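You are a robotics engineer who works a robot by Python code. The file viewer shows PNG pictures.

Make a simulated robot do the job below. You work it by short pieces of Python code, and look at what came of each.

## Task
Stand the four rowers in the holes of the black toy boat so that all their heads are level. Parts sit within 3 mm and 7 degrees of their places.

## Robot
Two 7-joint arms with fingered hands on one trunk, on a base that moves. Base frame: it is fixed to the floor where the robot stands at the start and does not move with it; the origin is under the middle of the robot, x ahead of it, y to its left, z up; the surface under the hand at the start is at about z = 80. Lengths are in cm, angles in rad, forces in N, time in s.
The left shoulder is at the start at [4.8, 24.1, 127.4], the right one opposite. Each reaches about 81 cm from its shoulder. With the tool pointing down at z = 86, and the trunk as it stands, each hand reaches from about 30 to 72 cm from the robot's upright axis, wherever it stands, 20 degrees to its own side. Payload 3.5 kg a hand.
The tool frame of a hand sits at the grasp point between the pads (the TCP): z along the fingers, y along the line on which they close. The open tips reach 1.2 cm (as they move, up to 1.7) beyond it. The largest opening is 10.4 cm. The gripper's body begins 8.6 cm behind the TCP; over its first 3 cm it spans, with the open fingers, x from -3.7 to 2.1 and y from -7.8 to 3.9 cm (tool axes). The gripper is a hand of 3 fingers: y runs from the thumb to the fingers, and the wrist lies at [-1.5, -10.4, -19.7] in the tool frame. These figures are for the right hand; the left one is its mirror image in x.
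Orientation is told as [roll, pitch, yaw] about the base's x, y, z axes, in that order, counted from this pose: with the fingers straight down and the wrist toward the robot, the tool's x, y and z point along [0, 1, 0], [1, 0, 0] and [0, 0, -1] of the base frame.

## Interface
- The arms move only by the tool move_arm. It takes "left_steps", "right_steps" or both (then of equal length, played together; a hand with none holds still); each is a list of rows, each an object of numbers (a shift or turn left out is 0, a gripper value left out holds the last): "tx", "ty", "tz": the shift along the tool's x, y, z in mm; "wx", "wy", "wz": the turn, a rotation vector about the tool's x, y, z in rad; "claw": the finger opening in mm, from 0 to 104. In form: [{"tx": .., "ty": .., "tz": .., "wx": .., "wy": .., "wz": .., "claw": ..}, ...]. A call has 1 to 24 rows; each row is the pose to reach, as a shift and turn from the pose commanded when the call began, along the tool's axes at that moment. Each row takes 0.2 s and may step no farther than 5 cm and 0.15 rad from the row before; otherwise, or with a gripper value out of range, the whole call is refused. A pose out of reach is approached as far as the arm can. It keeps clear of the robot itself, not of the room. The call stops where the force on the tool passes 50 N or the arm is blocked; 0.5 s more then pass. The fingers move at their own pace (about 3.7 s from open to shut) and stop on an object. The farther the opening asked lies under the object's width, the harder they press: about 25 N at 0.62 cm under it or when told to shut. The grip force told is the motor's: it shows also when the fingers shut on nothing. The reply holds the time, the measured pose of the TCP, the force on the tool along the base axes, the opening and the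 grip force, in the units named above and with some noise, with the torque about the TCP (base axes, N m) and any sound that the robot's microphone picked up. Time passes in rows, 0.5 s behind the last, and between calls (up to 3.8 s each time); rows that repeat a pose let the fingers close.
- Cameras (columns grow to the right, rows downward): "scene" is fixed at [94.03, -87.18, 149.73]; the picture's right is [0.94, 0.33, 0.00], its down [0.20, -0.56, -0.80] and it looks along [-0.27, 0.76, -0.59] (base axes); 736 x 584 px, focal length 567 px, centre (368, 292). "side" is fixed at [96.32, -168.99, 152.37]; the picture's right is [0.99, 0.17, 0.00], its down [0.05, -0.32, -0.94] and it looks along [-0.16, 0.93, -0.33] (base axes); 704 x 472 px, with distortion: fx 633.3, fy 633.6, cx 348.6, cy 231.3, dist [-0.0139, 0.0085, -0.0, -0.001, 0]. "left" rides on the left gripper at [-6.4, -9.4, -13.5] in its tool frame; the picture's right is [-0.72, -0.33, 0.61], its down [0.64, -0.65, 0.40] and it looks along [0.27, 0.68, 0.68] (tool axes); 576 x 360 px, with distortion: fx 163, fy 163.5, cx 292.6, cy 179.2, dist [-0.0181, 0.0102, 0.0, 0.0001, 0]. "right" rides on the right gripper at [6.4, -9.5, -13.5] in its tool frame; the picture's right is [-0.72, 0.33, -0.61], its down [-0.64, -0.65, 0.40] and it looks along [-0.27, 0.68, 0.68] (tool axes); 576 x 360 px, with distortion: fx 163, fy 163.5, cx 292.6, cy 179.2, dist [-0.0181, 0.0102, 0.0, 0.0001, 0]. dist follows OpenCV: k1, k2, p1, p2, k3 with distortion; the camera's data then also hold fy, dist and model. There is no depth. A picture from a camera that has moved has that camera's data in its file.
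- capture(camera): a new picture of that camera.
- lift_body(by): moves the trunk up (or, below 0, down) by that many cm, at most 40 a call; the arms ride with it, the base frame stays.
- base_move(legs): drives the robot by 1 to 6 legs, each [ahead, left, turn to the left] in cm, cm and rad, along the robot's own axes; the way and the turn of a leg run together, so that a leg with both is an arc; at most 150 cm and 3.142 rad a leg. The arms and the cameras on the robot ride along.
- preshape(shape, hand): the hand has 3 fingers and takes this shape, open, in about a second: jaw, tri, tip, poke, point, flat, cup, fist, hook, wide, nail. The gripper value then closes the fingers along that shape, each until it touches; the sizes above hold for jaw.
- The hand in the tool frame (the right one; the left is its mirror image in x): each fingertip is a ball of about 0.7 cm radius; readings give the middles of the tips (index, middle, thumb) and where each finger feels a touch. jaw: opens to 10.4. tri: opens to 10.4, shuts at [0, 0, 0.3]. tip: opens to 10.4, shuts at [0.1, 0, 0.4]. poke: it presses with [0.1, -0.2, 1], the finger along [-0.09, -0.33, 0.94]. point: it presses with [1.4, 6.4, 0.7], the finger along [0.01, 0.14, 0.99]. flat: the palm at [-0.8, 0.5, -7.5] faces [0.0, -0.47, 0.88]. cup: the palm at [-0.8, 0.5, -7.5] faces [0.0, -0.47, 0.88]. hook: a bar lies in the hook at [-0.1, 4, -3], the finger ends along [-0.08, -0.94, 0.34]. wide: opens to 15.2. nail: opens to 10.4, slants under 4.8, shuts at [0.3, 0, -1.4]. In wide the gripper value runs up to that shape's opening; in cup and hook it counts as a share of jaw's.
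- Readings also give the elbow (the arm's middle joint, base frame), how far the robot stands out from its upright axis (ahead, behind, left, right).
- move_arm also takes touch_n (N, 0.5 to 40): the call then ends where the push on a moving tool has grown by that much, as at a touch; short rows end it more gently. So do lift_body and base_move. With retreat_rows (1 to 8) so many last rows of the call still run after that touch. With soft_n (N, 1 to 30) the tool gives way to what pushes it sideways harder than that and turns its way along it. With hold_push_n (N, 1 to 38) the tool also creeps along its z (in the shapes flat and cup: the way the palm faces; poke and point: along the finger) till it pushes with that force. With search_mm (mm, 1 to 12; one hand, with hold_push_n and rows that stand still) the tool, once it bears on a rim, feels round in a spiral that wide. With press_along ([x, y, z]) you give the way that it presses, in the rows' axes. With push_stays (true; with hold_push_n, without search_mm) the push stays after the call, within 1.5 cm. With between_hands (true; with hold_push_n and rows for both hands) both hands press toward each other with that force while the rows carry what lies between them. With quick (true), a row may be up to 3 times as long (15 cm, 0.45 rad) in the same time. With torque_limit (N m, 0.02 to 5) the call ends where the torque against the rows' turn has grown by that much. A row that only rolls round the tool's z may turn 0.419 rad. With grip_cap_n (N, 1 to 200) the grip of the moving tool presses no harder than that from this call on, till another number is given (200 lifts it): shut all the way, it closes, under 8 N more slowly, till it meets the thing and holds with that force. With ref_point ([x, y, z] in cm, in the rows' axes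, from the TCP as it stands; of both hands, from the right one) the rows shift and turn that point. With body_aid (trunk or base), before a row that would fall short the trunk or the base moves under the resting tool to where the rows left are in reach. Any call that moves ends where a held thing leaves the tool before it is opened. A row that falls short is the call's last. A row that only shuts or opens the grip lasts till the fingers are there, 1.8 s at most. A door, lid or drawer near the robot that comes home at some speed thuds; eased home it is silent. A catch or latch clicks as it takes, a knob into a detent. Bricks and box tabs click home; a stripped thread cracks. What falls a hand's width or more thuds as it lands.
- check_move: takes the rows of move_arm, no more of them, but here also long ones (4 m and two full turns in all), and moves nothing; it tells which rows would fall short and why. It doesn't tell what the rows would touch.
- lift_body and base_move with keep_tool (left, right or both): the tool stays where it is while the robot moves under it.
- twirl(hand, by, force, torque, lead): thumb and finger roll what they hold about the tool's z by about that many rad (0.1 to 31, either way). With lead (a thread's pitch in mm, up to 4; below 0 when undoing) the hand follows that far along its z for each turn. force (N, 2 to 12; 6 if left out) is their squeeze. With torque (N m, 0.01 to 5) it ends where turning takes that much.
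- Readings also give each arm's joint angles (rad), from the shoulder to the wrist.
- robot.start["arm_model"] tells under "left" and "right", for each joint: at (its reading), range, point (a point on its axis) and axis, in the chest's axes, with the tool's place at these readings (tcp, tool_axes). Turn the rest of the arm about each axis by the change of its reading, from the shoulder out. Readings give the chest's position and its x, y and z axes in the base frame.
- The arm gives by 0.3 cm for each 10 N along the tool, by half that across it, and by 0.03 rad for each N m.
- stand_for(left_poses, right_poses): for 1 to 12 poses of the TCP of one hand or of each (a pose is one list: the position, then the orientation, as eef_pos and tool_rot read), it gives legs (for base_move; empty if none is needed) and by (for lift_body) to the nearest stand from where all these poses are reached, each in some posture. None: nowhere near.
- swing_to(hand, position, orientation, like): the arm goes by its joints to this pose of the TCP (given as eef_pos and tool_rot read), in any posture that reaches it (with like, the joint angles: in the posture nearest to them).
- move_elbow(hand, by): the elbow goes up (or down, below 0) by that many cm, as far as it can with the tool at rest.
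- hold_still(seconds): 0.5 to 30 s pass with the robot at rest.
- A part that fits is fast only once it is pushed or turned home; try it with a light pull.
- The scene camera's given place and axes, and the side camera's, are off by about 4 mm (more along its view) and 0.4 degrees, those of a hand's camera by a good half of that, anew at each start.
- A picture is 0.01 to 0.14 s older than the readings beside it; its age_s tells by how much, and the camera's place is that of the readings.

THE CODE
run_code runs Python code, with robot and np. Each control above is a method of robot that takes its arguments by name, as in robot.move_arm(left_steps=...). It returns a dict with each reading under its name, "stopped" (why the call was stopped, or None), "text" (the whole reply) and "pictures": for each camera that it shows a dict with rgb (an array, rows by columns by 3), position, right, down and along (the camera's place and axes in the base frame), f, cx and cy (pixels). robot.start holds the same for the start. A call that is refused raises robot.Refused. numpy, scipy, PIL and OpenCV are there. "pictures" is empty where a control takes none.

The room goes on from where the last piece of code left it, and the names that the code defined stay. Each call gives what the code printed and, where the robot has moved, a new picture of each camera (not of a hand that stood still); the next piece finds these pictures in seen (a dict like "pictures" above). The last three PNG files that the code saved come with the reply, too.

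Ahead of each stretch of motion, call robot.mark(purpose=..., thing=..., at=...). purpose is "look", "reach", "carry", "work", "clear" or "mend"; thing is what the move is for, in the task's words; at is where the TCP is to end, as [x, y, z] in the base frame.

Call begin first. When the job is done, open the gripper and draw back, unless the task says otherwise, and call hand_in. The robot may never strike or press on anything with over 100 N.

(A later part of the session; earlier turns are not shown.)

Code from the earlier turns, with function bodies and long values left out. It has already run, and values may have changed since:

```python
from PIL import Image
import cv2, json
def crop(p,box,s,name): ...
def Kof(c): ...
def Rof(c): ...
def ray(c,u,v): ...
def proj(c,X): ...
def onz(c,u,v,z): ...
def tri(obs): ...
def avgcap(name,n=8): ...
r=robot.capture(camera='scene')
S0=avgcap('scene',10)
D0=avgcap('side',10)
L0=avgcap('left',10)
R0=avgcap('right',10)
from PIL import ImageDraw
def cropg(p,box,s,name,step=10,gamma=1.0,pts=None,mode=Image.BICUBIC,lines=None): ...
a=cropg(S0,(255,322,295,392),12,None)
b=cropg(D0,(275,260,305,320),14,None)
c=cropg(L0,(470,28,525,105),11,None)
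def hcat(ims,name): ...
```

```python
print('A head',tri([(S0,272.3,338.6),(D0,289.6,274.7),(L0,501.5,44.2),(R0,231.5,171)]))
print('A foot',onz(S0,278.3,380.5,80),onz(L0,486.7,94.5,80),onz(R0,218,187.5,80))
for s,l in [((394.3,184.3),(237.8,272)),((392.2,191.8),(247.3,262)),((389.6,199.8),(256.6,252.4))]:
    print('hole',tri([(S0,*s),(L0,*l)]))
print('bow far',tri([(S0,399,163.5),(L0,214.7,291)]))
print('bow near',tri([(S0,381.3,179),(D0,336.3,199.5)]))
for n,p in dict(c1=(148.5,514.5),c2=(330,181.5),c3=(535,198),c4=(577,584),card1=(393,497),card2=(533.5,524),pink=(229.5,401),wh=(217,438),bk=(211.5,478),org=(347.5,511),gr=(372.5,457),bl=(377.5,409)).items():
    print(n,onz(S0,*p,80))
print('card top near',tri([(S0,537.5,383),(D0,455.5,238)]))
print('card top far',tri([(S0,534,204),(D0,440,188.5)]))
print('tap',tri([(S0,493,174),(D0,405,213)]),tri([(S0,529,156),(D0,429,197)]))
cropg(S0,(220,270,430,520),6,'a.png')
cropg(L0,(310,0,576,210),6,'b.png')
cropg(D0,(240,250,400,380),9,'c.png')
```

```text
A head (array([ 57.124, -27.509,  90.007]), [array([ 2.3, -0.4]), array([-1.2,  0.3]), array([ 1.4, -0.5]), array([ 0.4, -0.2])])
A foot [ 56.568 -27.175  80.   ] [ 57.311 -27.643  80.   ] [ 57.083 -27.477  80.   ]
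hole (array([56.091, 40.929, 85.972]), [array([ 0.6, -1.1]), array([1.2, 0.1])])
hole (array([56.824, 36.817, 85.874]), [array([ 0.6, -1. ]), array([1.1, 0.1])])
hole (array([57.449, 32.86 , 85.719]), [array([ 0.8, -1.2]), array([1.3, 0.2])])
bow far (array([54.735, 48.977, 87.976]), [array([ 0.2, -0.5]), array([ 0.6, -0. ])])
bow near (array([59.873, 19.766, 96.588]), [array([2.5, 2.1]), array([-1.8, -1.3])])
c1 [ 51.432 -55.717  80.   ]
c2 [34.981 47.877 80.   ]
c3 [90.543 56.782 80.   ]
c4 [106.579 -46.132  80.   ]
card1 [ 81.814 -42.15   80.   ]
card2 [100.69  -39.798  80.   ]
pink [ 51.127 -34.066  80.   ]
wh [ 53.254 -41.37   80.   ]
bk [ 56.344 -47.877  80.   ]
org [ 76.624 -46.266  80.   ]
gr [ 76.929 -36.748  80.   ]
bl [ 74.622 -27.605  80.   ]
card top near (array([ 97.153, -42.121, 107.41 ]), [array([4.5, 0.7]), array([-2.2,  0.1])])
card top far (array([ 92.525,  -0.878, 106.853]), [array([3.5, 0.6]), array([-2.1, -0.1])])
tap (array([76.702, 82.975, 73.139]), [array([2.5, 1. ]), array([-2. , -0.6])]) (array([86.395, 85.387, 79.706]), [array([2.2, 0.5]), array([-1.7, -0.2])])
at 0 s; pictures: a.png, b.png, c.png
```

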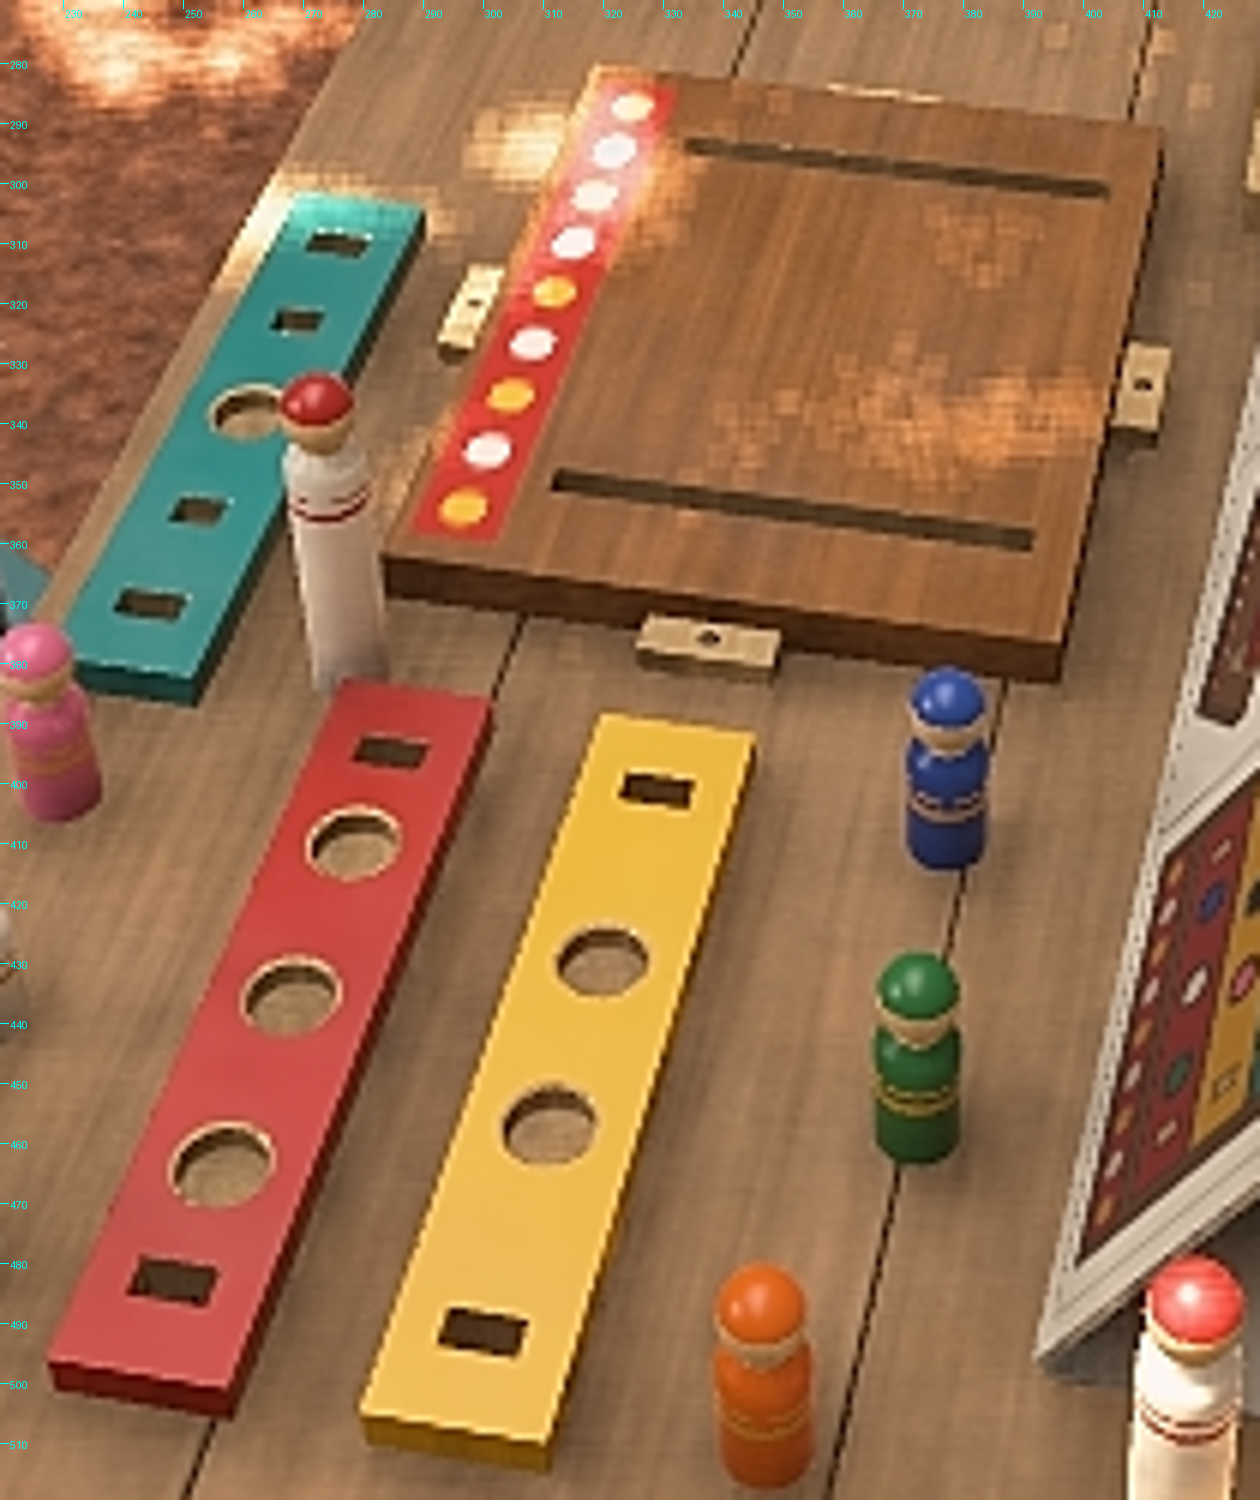

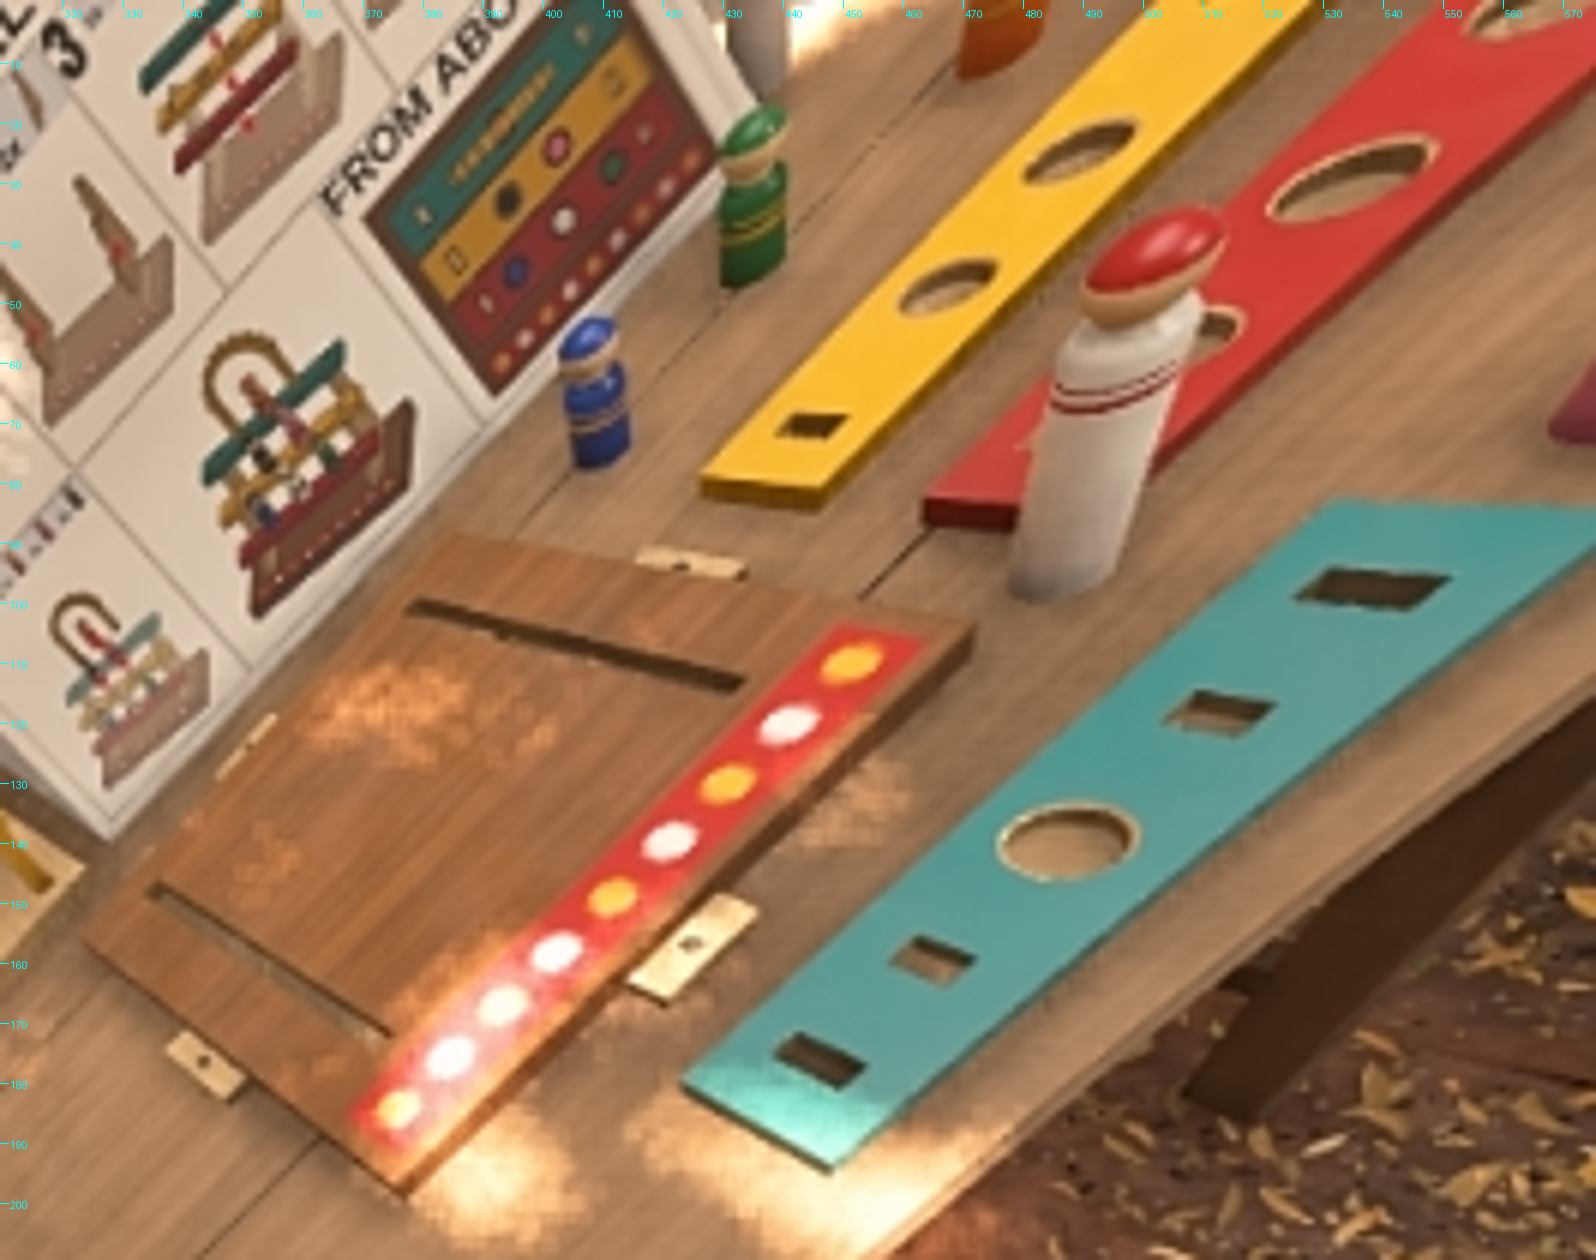

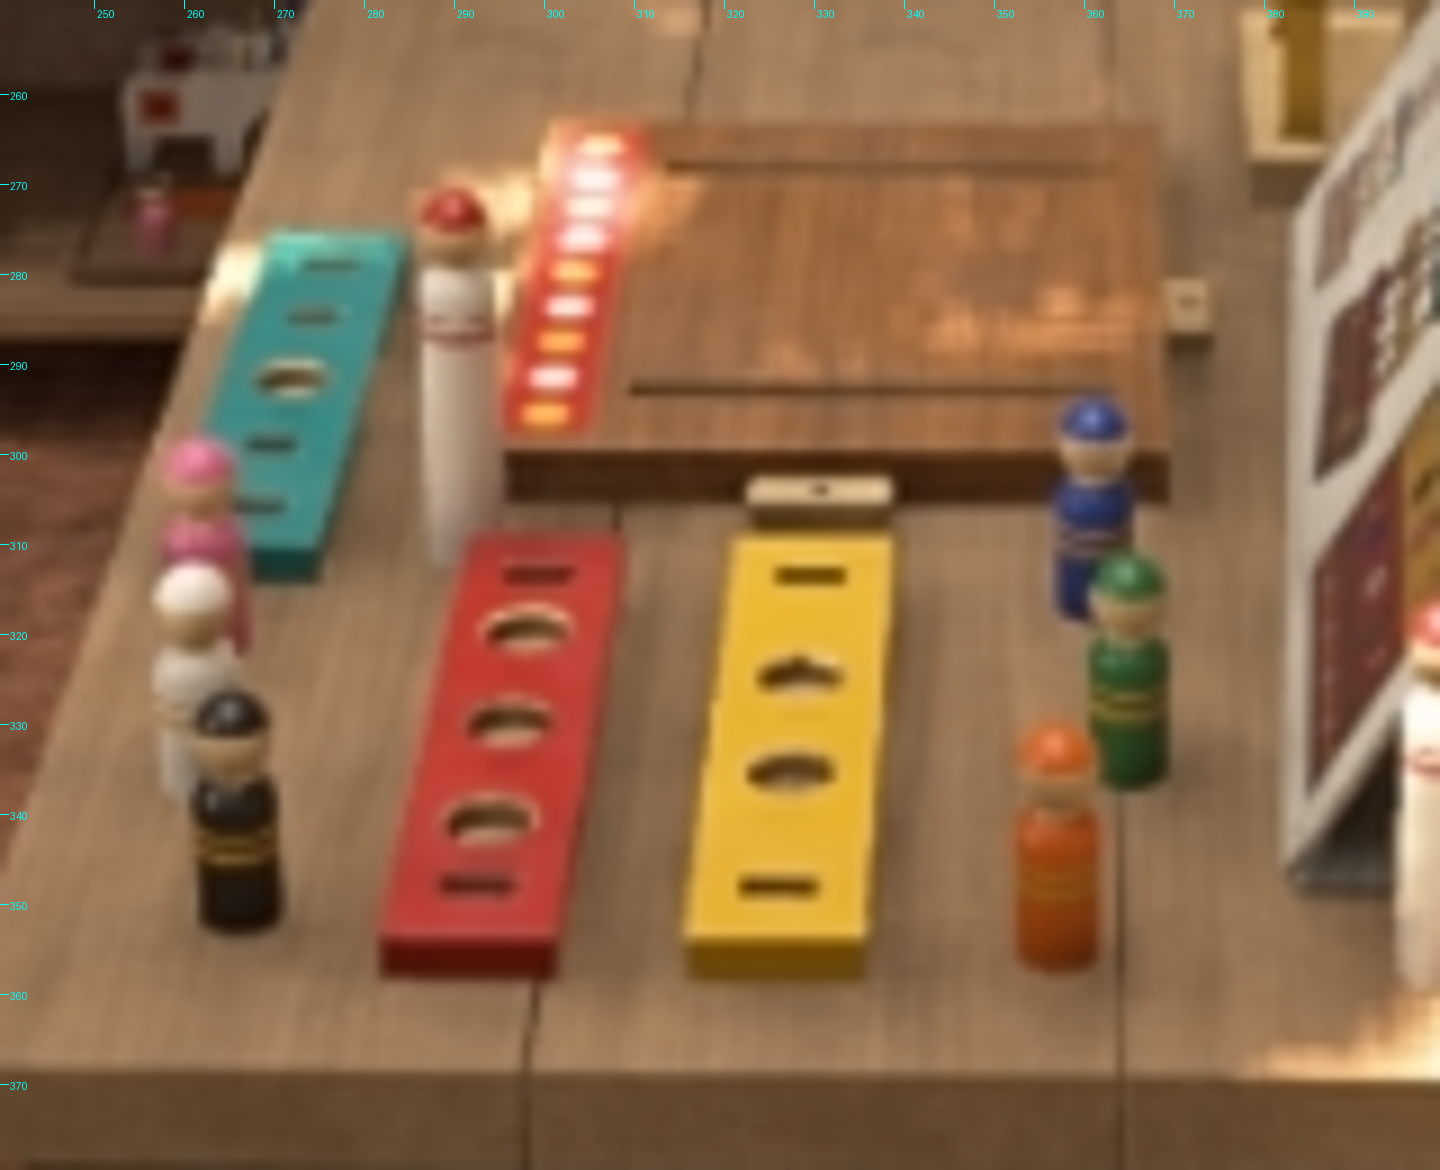

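```python
cropg(R0,(80,70,310,250),6,'a.png')
cropg(S0,(0,0,736,584),2,'b.png',step=50)
cropg(D0,(0,0,704,472),2,'c.png',step=50)
```

```text
at 0 s; pictures: a.png, b.png, c.png
```

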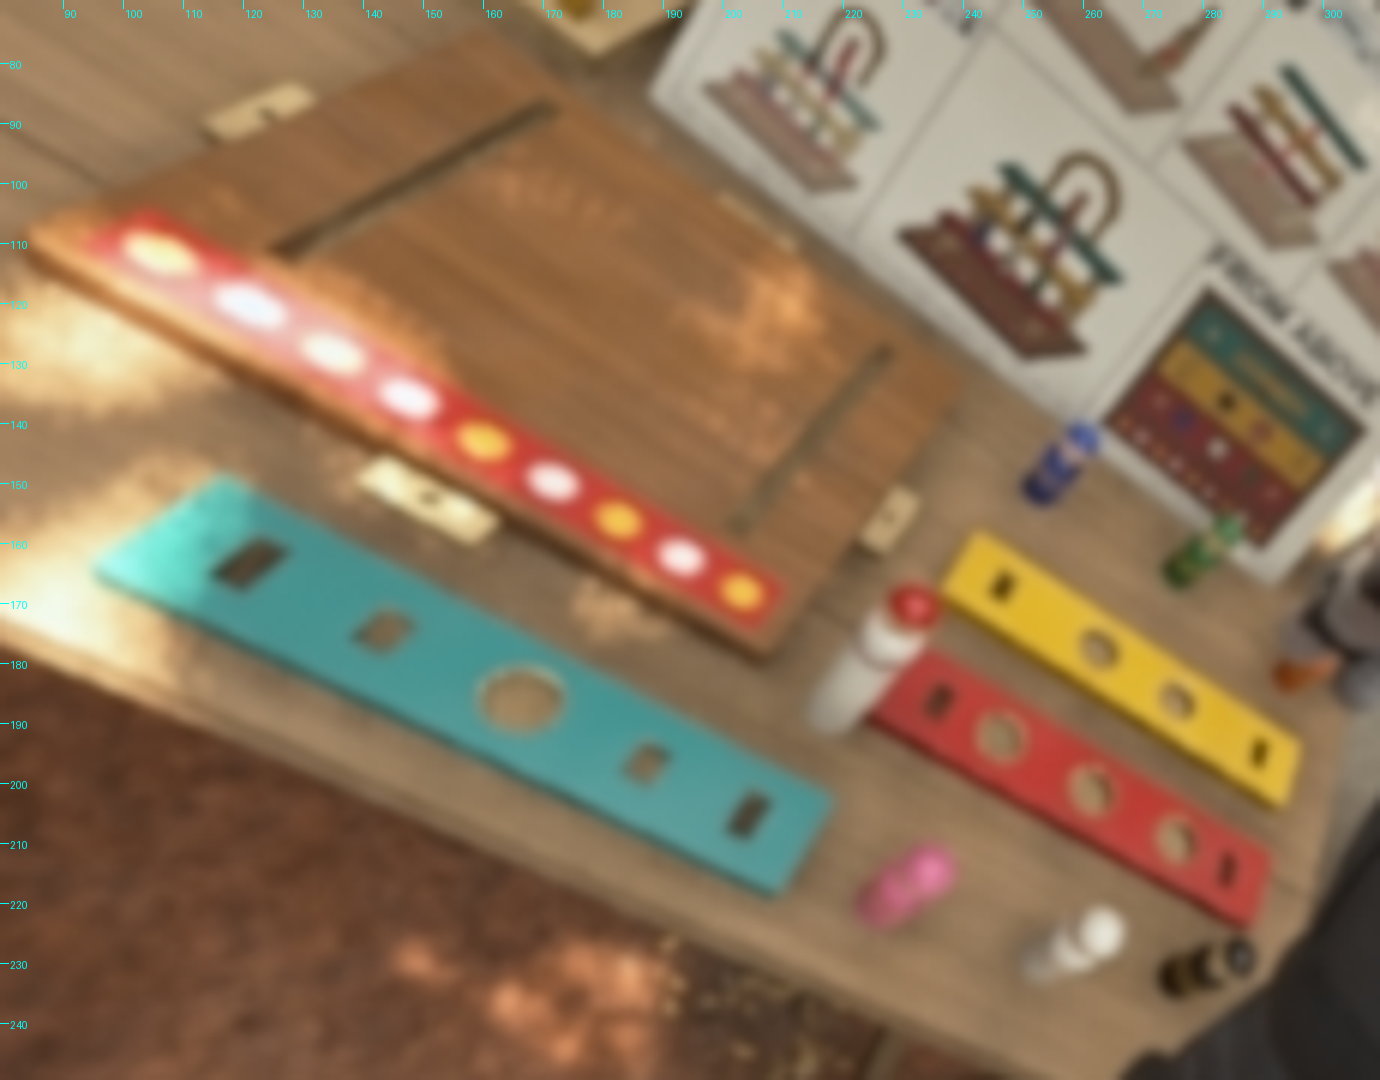

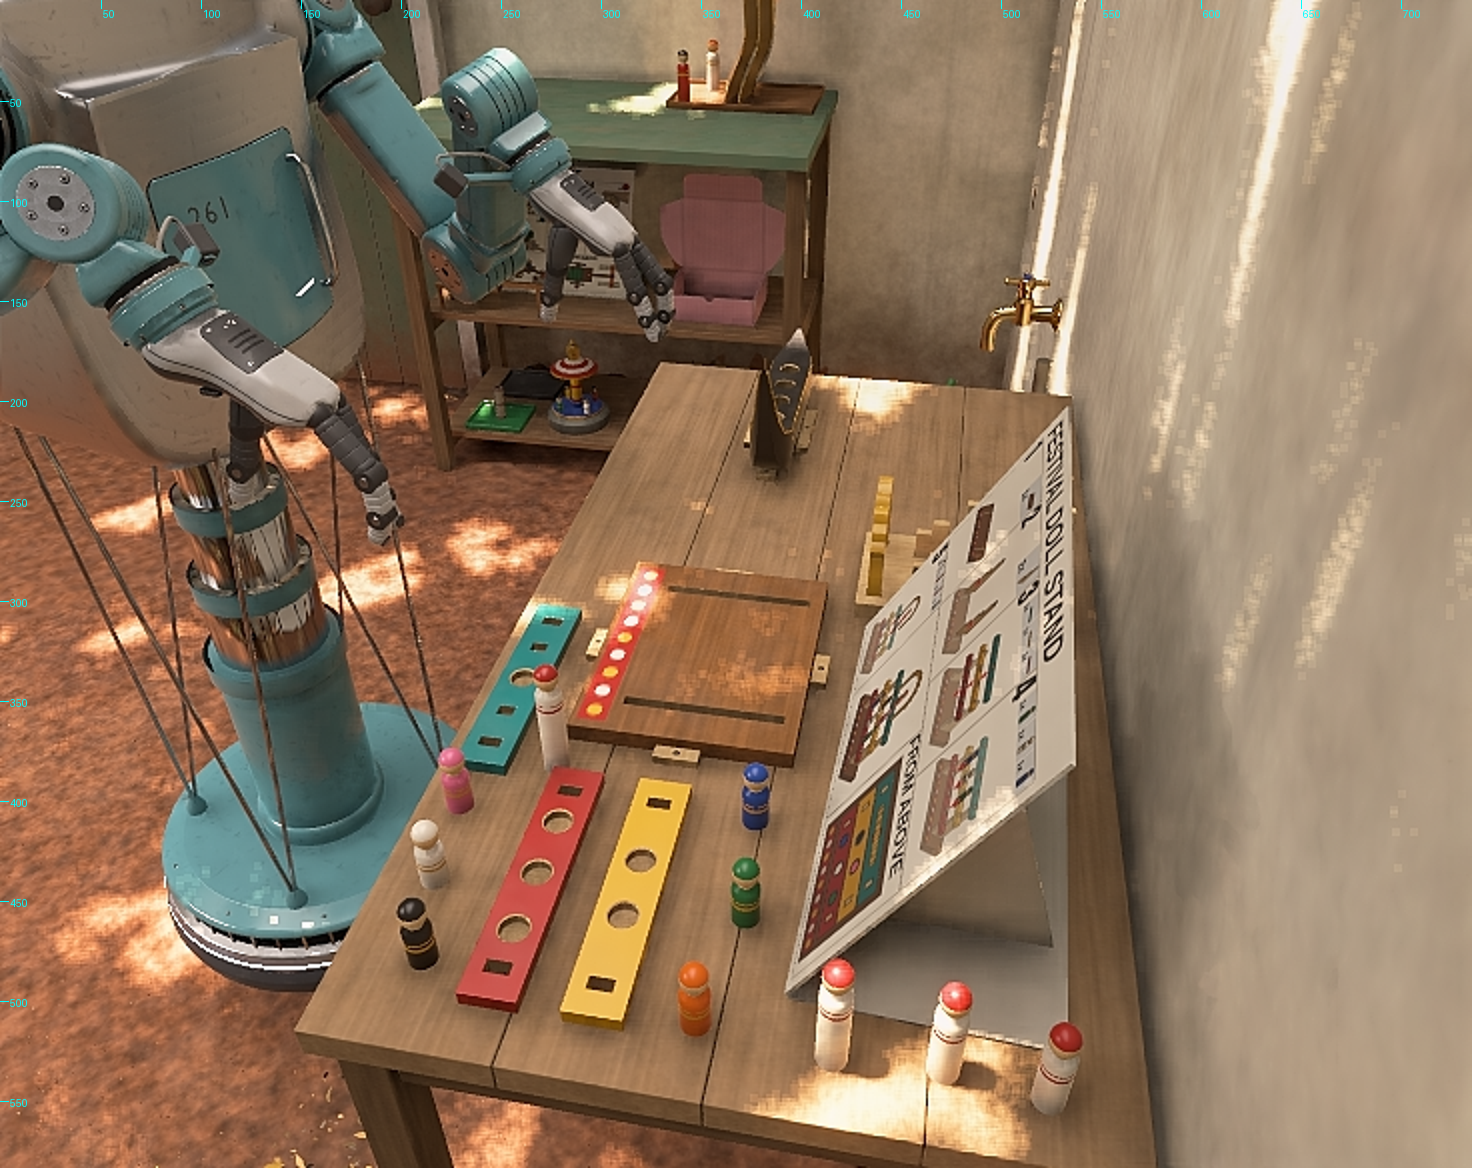

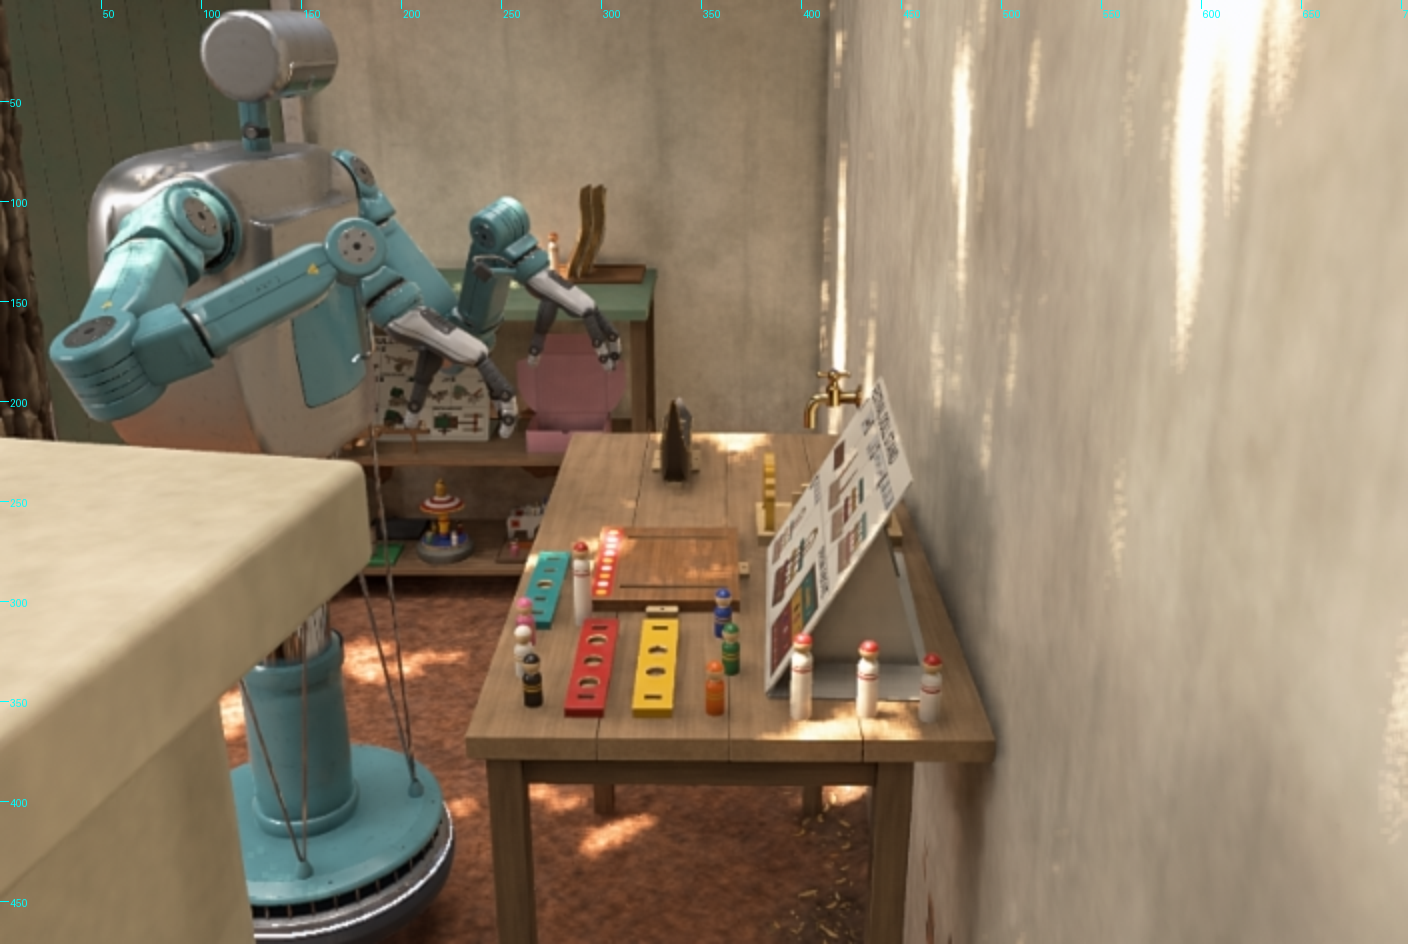

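```python
from scipy.spatial.transform import Rotation as Rot
from scipy.optimize import least_squares
def cv(o,s,d): return {k:(v[0]/s+o[0]-.5,v[1]/s+o[1]-.5) for k,v in d.items()}
oS=cv((220,270),6,dict(d1=(463,508),d2=(487,451),d3=(510,396),d4=(532,344),d5=(553,292),d6=(574,243),d7=(595,196),d8=(614,151),d9=(632,106),sf=(475,303),sr=(709,638),sb=(1143,384),t1=(150,605),t2=(198,510),t3=(297,321),t4=(338,244),r1=(391,752),r2=(173,1281),rh1=(354,843),rh2=(291,996),rh3=(222,1165),y1=(657,790),y2=(483,1332),yh1=(603,960),yh2=(550,1123),blue=(948,711),green=(918,998),orange=(761,1314)))
oL=cv((310,0),6,dict(d1=(852,664),d2=(789,724),d3=(728,784),d4=(669,841),d5=(612,898),d6=(557,952),d7=(503,1005),d8=(450,1057),d9=(398,1108),sf=(692,944),sr=(681,567),sl=(204,1062),t1=(1373,589),t2=(1219,714),t3=(933,961),t4=(820,1061),th=(1068,842),y1=(812,425),yh1=(948,288),yh2=(1081,151),rh2=(1353,179),blue=(588,347),green=(753,142)))
oD=cv((240,250),9,dict(d1=(545,414),d2=(553,377),d3=(561,342),d4=(569,306),d5=(575,271),d6=(582,238),d7=(588,207),d8=(594,178),d9=(600,146),sr=(821,490),sb=(1188,301),t2=(270,444),t3=(313,317),t4=(331,265),th=(292,381),r1=(538,575),r2=(477,885),rh1=(527,629),rh2=(510,723),rh3=(491,820),y1=(810,575),y2=(779,887),yh1=(800,675),yh2=(791,772),blue=(1094,438),green=(1128,594),orange=(1057,765)))
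oR=cv((80,70),6,dict(d1=(741,592),d2=(681,557),d3=(619,521),d4=(553,482),d5=(483,442),d6=(410,399),d7=(333,354),d8=(250,306),d9=(160,255),sf=(430,498),sr=(889,517),sl=(266,114),t1=(749,815),t2=(646,763),t3=(383,632),t4=(249,564),th=(521,699),r1=(939,701),r2=(1228,871),rh1=(1001,737),rh2=(1092,790),rh3=(1177,839),y1=(1003,586),y2=(1259,752),yh1=(1098,649),yh2=(1177,701)))
oS.update(A=(272.3,338.6),B=(418.7,487.8),C=(477.5,499),D=(532.2,519.8),H4=(394.3,184.3),H3=(392.2,191.8),H2=(389.6,199.8))
oD.update(A=(289.6,274.7),B=(400.8,321),C=(433.9,324.3),D=(465.8,331.2))
oL.update(A=(501.3,44.3),H4=(237.8,272),H3=(247.3,262),H2=(256.6,252.4))
views={'S0':(S0,'scene',oS),'D0':(D0,'side',oD),'L0':(L0,'left',oL),'R0':(R0,'right',oR)}
CAL={k:np.zeros(8) for k in('scene','side','left','right')}
def corr(c,name,p=None,q=None):
    p=CAL[name] if p is None else p
    R=Rof(c); c=dict(c)
    w=p[3:6]+(0 if q is None else q[3:]); 
    R2=Rot.from_rotvec(w).as_matrix()@R
    c['position']=np.array(c['position'])+R.T@p[:3]+(0 if q is None else q[:3])
    c['right'],c['down'],c['along']=R2
    c['cx']=c['cx']+p[6];c['cy']=c['cy']+p[7]
    return c
def bundle(views,extra=None,sig=.3,verbose=True,vs=(.03,.001)):
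    names=sorted({k for v in views.values() for k in v[2] if sum(k in w[2] for w in views.values())>1})
    X0=[tri([(corr(v[0],v[1]),*v[2][k]) for v in views.values() if k in v[2]])[0] for k in names]
    cams=list(CAL); hv=[k for k,v in views.items() if v[1] in('left','right')]
    n1=8*len(cams); n2=n1+6*len(hv)
    def unpack(x):
        return {k:x[8*i:8*i+8] for i,k in enumerate(cams)},{k:x[n1+6*i:n1+6*i+6] for i,k in enumerate(hv)},{k:x[n2+3*i:n2+3*i+3] for i,k in enumerate(names)}
    def f(x,rep=False):
        C,Q,X=unpack(x);r=[]
        for k in cams:
            s=1 if k in('scene','side') else .55
            r+=list(C[k][:3]/(np.array([.3,.3,.5])*s))+list(C[k][3:6]/(.005*s))+list((C[k][6:]+.25)/.3)
        for k in hv: r+=list(Q[k][:3]/vs[0])+list(Q[k][3:]/vs[1])
        for k,(c,nm,o) in views.items():
            cc=corr(c,nm,C[nm],Q.get(k)); ks=[a for a in o if a in X]
            e=np.atleast_2d(proj(cc,[X[a] for a in ks]))-np.array([o[a] for a in ks])
            if rep: print(k,'rms',np.sqrt((e**2).mean()).round(2),[(a,ee.round(1)) for a,ee in zip(ks,e) if np.abs(ee).max()>.8])
            r+=list(e.ravel()/sig)
        if extra: r+=list(extra(X))
        return np.array(r)
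    x0=np.concatenate([CAL[k] for k in cams]+[np.zeros(6*len(hv))]+X0)
    s=least_squares(f,x0,loss='soft_l1',f_scale=2.,x_scale='jac')
    C,Q,X=unpack(s.x)
    sd=np.sqrt(np.diag(np.linalg.inv(s.jac.T@s.jac))); _,_,SD=unpack(sd)
    if verbose: f(s.x,True)
    return C,Q,X,SD
C,Q,X,SD=bundle(views)
for k in C: print(k,C[k])
for k in X: print(k,X[k],SD[k])
```

```text
S0 rms 0.08 []
D0 rms 0.11 []
L0 rms 0.08 []
R0 rms 0.08 []
scene [ 0.18  -0.234 -0.842  0.001 -0.002 -0.    -0.272 -0.236]
side [-0.024 -0.013  0.149  0.     0.003 -0.003 -0.233 -0.254]
left [ 0.181  0.015 -0.073  0.001  0.001 -0.001 -0.339 -0.264]
right [-0.063 -0.083  0.007  0.001  0.    -0.002 -0.194 -0.273]
A [ 56.966 -27.42   89.928] [0.169 0.158 0.183]
B [ 86.411 -45.621  88.836] [0.196 0.218 0.224]
C [ 93.576 -44.046  87.82 ] [0.209 0.23  0.24 ]
D [100.439 -43.833  86.612] [0.225 0.241 0.254]
H2 [57.666 33.394 85.389] [0.213 0.283 0.266]
H3 [57.045 37.444 85.52 ] [0.216 0.303 0.273]
H4 [56.307 41.669 85.58 ] [0.22  0.325 0.28 ]
blue [ 75.037 -27.745  85.082] [0.188 0.171 0.195]
d1 [ 57.915 -21.675  81.749] [0.177 0.158 0.202]
d2 [ 57.534 -19.152  81.764] [0.177 0.158 0.204]
d3 [ 57.149 -16.62   81.749] [0.178 0.159 0.206]
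d4 [ 56.77  -14.094  81.762] [0.179 0.16  0.209]
d5 [ 56.35  -11.548  81.782] [0.179 0.162 0.211]
d6 [55.967 -9.036 81.805] [0.18  0.164 0.214]
d7 [55.593 -6.523 81.804] [0.18  0.166 0.216]
d8 [55.203 -3.999 81.788] [0.181 0.17  0.219]
d9 [54.793 -1.477 81.831] [0.182 0.174 0.222]
green [ 77.355 -36.93   85.072] [0.188 0.176 0.193]
orange [ 76.941 -46.351  85.111] [0.189 0.207 0.218]
r1 [ 59.94 -30.76  81.2 ] [0.179 0.169 0.202]
r2 [ 62.536 -47.642  81.192] [0.181 0.183 0.196]
rh1 [ 60.453 -34.038  81.203] [0.179 0.171 0.2  ]
rh2 [ 61.248 -39.205  81.197] [0.177 0.169 0.194]
rh3 [ 62.061 -44.339  81.174] [0.18  0.18  0.197]
sb [75.064 -8.525 80.808] [0.209 0.352 0.314]
sf [ 53.722 -11.984  80.936] [0.178 0.161 0.216]
sl [62.268  2.798 81.012] [0.212 0.195 0.261]
sr [ 66.425 -23.46   80.857] [0.185 0.165 0.203]
t1 [ 50.832 -27.892  81.193] [0.17  0.158 0.202]
t2 [ 50.239 -23.882  81.223] [0.17  0.156 0.203]
t3 [ 48.907 -14.984  81.218] [0.172 0.157 0.212]
t4 [ 48.344 -11.029  81.223] [0.173 0.159 0.217]
th [ 49.595 -19.43   81.198] [0.172 0.156 0.212]
y1 [ 67.372 -29.638  81.229] [0.184 0.166 0.198]
y2 [ 69.981 -46.442  81.164] [0.185 0.187 0.2  ]
yh1 [ 68.266 -35.458  81.176] [0.183 0.169 0.196]
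yh2 [ 69.072 -40.607  81.193] [0.183 0.173 0.195]
at 0 s; pictures: none, as the robot has not moved
```

```python
CAL.update(C)
Sc=corr(S0,'scene');Dc=corr(D0,'side');Lc=corr(L0,'left');Rc=corr(R0,'right')
TH=np.arctan2(X['d1'][0]-X['d9'][0],X['d9'][1]-X['d1'][1]); print(TH)
RT=Rot.from_euler('z',TH).as_matrix()
def uv(p): return np.array(p)@RT
def xy(p): return np.array(p)@RT.T
for k in ['A','B','C','D','H2','H3','H4','blue','green','orange']: print(k,uv(X[k]))
for n,p in dict(c1=(148.5,514.5),c2=(330,181.5),c3=(535,198),c4=(577,584),card1=(393,497),card2=(533.5,524),pink=(229.5,401),wh=(217,438),bk=(211.5,478)).items():
    print(n,uv(onz(Sc,*p,80)))
for n,o in dict(cardnear=[(Sc,537.5,383),(Dc,455.5,238)],cardfar=[(Sc,534,204),(Dc,440,188.5)],block=[(Rc,290,295),(Dc,181,232)],stern=[(Sc,381.3,179),(Dc,336.3,199.5)]).items():
    t=tri(o);print(n,t,uv(t[0]))
cropg(R0,(120,230,480,360),4,'a.png',gamma=.7,step=20)
cropg(S0,(385,360,585,584),6,'b.png')
a=cropg(S0,(0,60,220,290),4,None);b=cropg(D0,(150,95,270,230),6,None);hcat([a,b],'c.png')
```

```text
0.15338869473634506
A [ 52.107 -35.801  89.928]
B [ 78.426 -58.288  88.836]
C [ 85.748 -57.826  87.82 ]
D [ 92.563 -58.665  86.612]
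H2 [62.092 24.191 85.389]
H3 [62.096 28.289 85.52 ]
H4 [62.013 32.576 85.58 ]
blue [ 69.917 -38.884  85.082]
green [ 70.804 -48.316  85.072]
orange [ 68.956 -57.562  85.111]
c1 [ 42.441 -63.095  80.   ]
c2 [42.281 42.47  80.   ]
c3 [98.961 42.806 80.   ]
c4 [ 98.898 -62.101  80.   ]
card1 [ 74.829 -54.292  80.   ]
card2 [ 94.013 -54.876  80.   ]
pink [ 45.526 -41.49   80.   ]
wh [ 46.5   -49.091  80.   ]
bk [ 48.559 -56.049  80.   ]
cardnear (array([ 97.212, -41.711, 107.164]), [array([-0.5, -0.1]), array([ 0.2, -0. ])]) [ 89.698 -56.074 107.164]
cardfar (array([ 92.501,   1.652, 105.97 ]), [array([0.1, 0. ]), array([-0.1, -0. ])]) [ 91.668 -12.5   105.97 ]
block (array([ 37.728, -41.73 , 105.199]), [array([ 0.7, 21. ]), array([7.9, 0.1])]) [ 30.909 -47.004 105.199]
stern (array([58.722, 24.086, 94.989]), [array([1.3, 1.1]), array([-1. , -0.7])]) [61.712 14.832 94.989]
at 0 s; pictures: a.png, b.png, c.png
```

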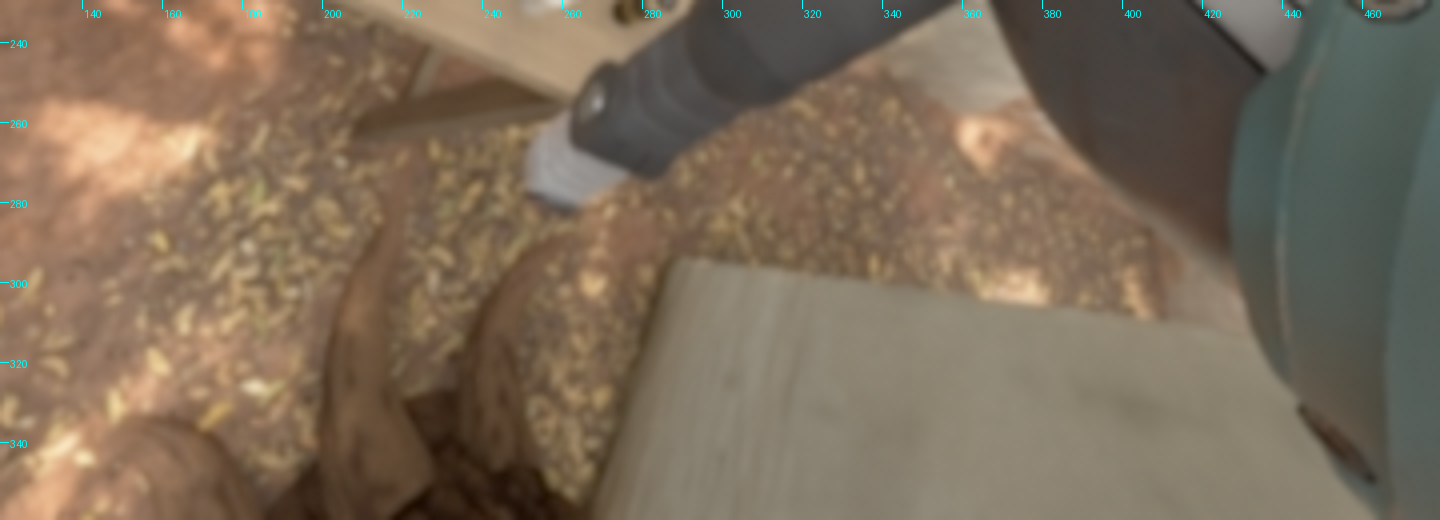

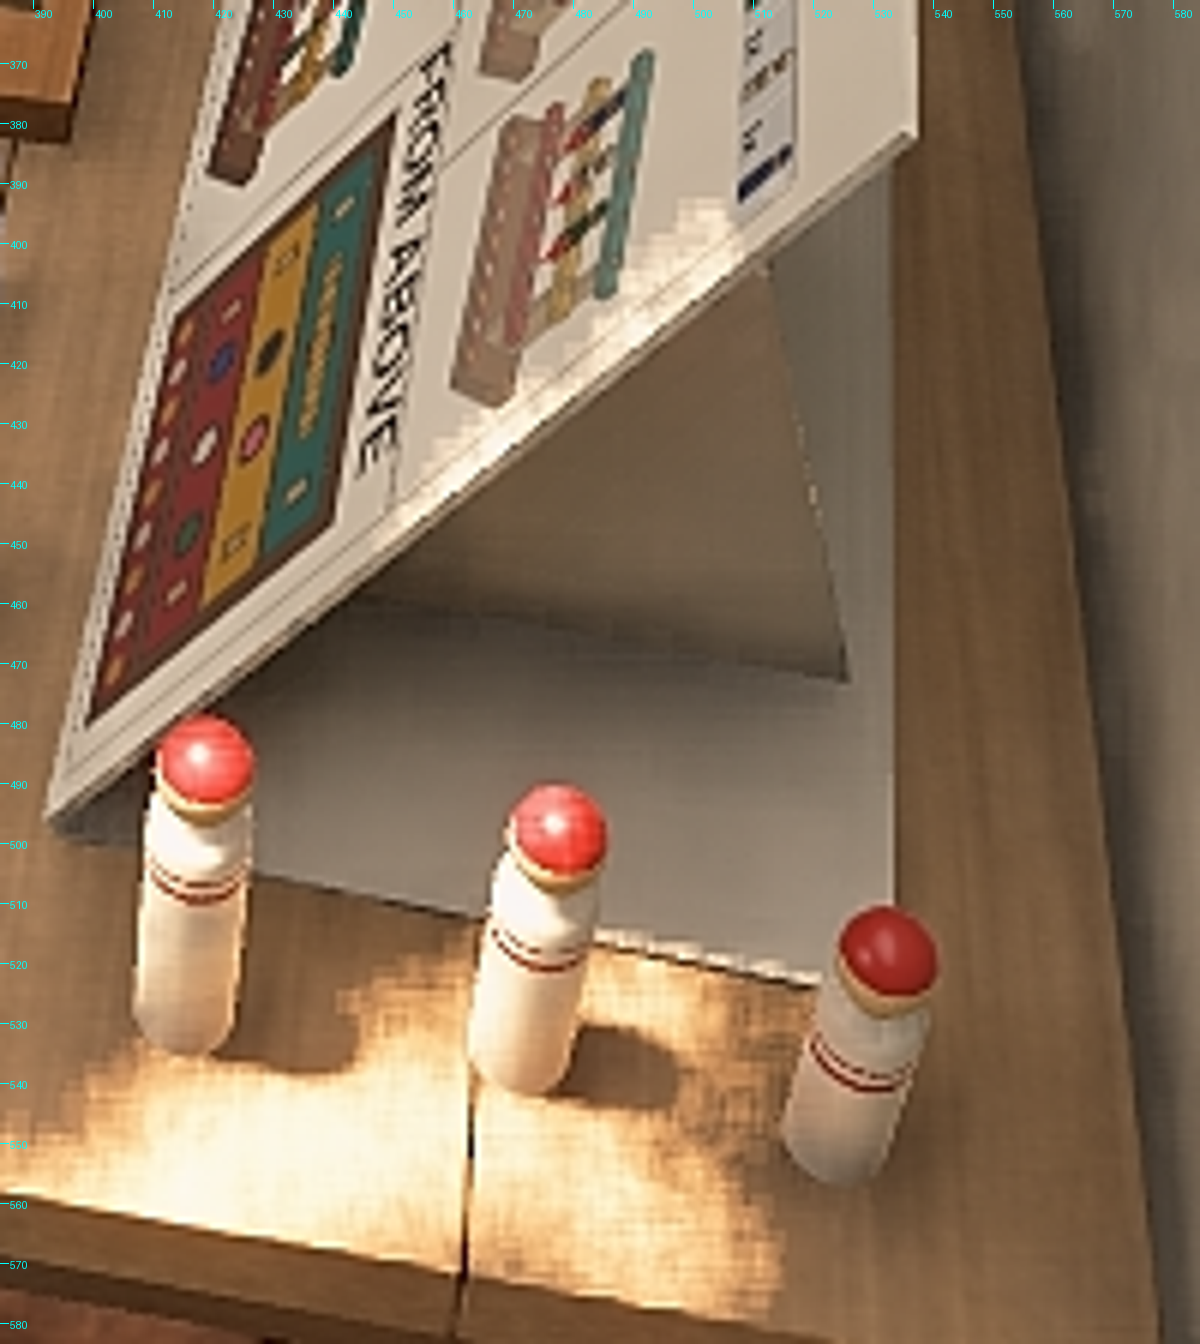

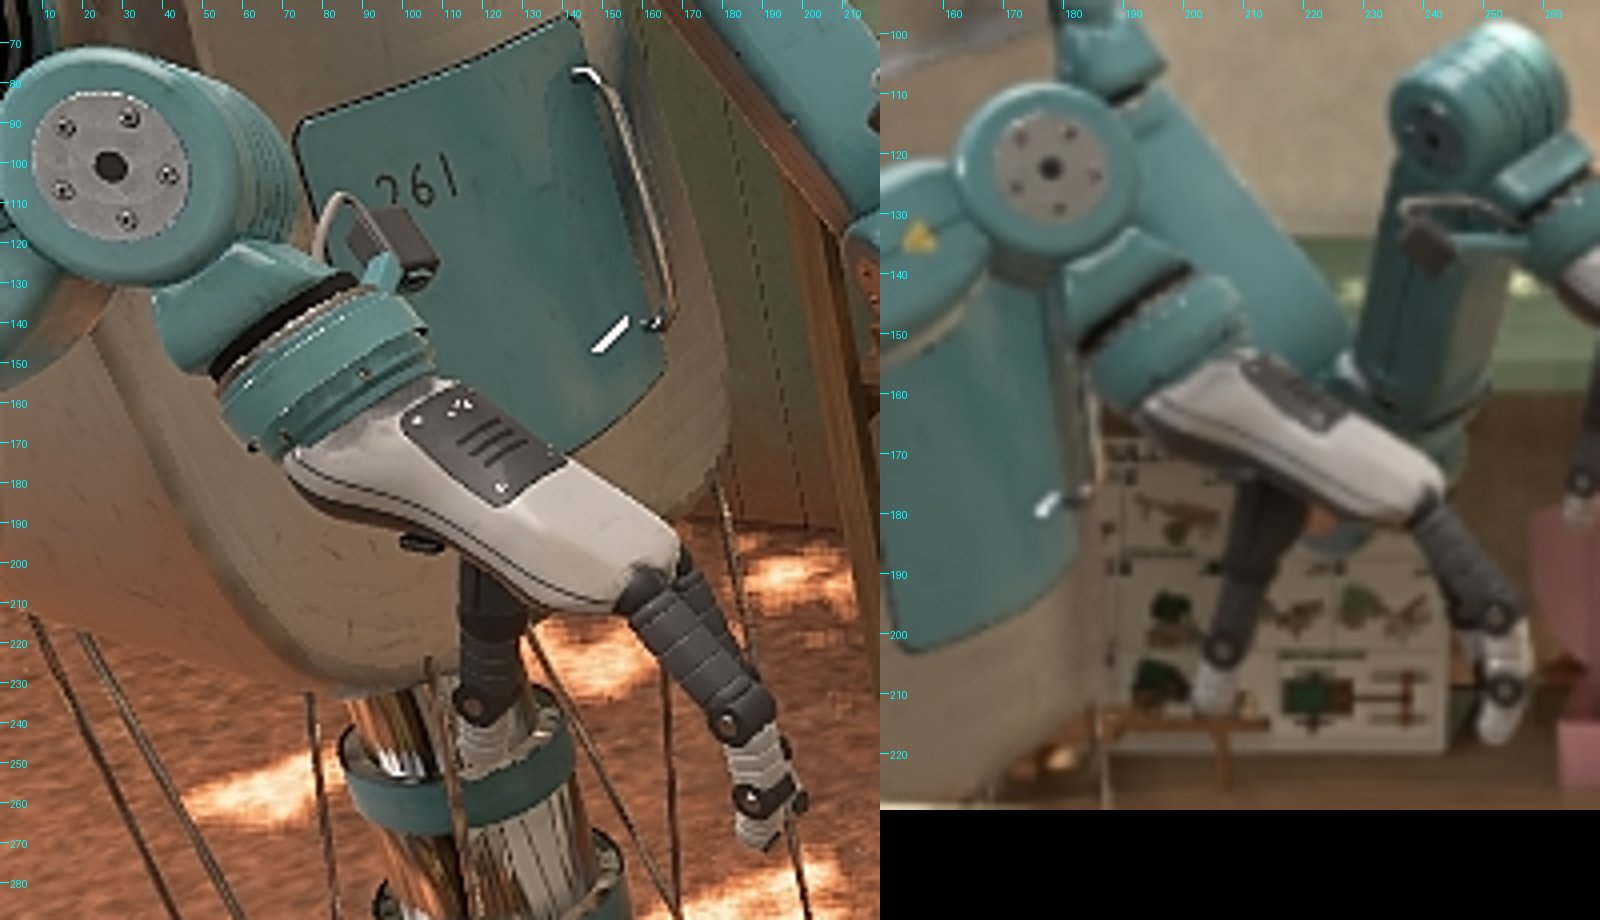

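```python
for n,p in dict(pil=(287,294),pil2=(268,359),root1=(220,267),root2=(262,288),root3=(155,333),trunk=(225,330),trunk2=(262,352),leg=(207,262),wall=(350,250),wall2=(410,300)).items():
    print(n,onz(Rc,*p,0),uv(onz(Rc,*p,0)))
pp=onz(Rc,287,294,0); print(proj(Dc,[pp+[0,0,z] for z in(100,120,130,140)]),proj(Rc,[pp+[0,0,z] for z in(50,80,100)]))
def ortho(c,z,ub,vb,res,gamma=1):
    us=np.arange(ub[1],ub[0],-res);vs=np.arange(vb[1],vb[0],-res)
    V,U=np.meshgrid(vs,us);Pw=xy(np.stack([U,V,np.full_like(U,z)],-1).reshape(-1,3))
    q=proj(c,Pw); Y=(Pw-c['position'])@Rof(c).T; bad=(Y[:,2]<=0)|(np.hypot(Y[:,0],Y[:,1])>2.3*Y[:,2]); q[bad]=-10
    q=q.reshape(*U.shape,2).astype(np.float32)
    a=c.get('rgbf',c['rgb']).astype(np.float32)
    o=cv2.remap(a,q[...,0],q[...,1],cv2.INTER_CUBIC).clip(0,255)
    return (255*(o/255)**gamma).astype(np.uint8)
def showortho(c,z,ub,vb,res,name,step=20,gamma=1,grid=True):
    im=Image.fromarray(ortho(c,z,ub,vb,res,gamma));d=ImageDraw.Draw(im)
    for u in np.arange(np.ceil(ub[0]/step)*step,ub[1],step):
        Y=(ub[1]-u)/res;d.line([(0,Y),(im.width if grid else 8,Y)],fill=(0,200,200));d.text((10,Y),'u%g'%u,fill=(0,255,255))
    for v in np.arange(np.ceil(vb[0]/step)*step,vb[1],step):
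        Xx=(vb[1]-v)/res;d.line([(Xx,0),(Xx,im.height if grid else 8)],fill=(0,200,200));d.text((Xx+2,8),'v%g'%v,fill=(0,255,255))
    if name: im.save(name)
    return im
showortho(Rc,0,(-60,120),(-180,40),.2,'a.png',gamma=.7)
showortho(Sc,0,(-80,100),(-60,180),.2,'b.png',gamma=.7)
cropg(R0,(280,85,370,180),10,'c.png')
```

```text
pil [  61.657 -115.251    0.   ] [  43.325 -123.318    0.   ]
pil2 [  26.64  -115.821    0.   ] [   8.632 -118.531    0.   ]
root1 [ 54.813 -59.334   0.   ] [ 45.104 -67.012   0.   ]
root2 [ 56.727 -93.302   0.   ] [  41.805 -100.874    0.   ]
root3 [ 19.515 -49.178   0.   ] [ 11.772 -51.582   0.   ]
trunk [ 30.018 -81.307   0.   ] [ 17.243 -84.938   0.   ]
trunk2 [  28.248 -110.041    0.   ] [  11.104 -113.065    0.   ]
leg [ 53.603 -50.568   0.   ] [ 45.247 -58.164   0.   ]
wall [ 134.162 -182.927    0.   ] [ 104.638 -201.277    0.   ]
wall2 [ 134.652 -319.471    0.   ] [  84.259 -336.293    0.   ]
[[131.979 494.073]
 [109.531 339.709]
 [ 96.621 250.223]
 [ 82.389 150.858]] [[340.149 300.764]
 [396.817 308.056]
 [458.649 316.909]]
at 0 s; pictures: a.png, b.png, c.png
```

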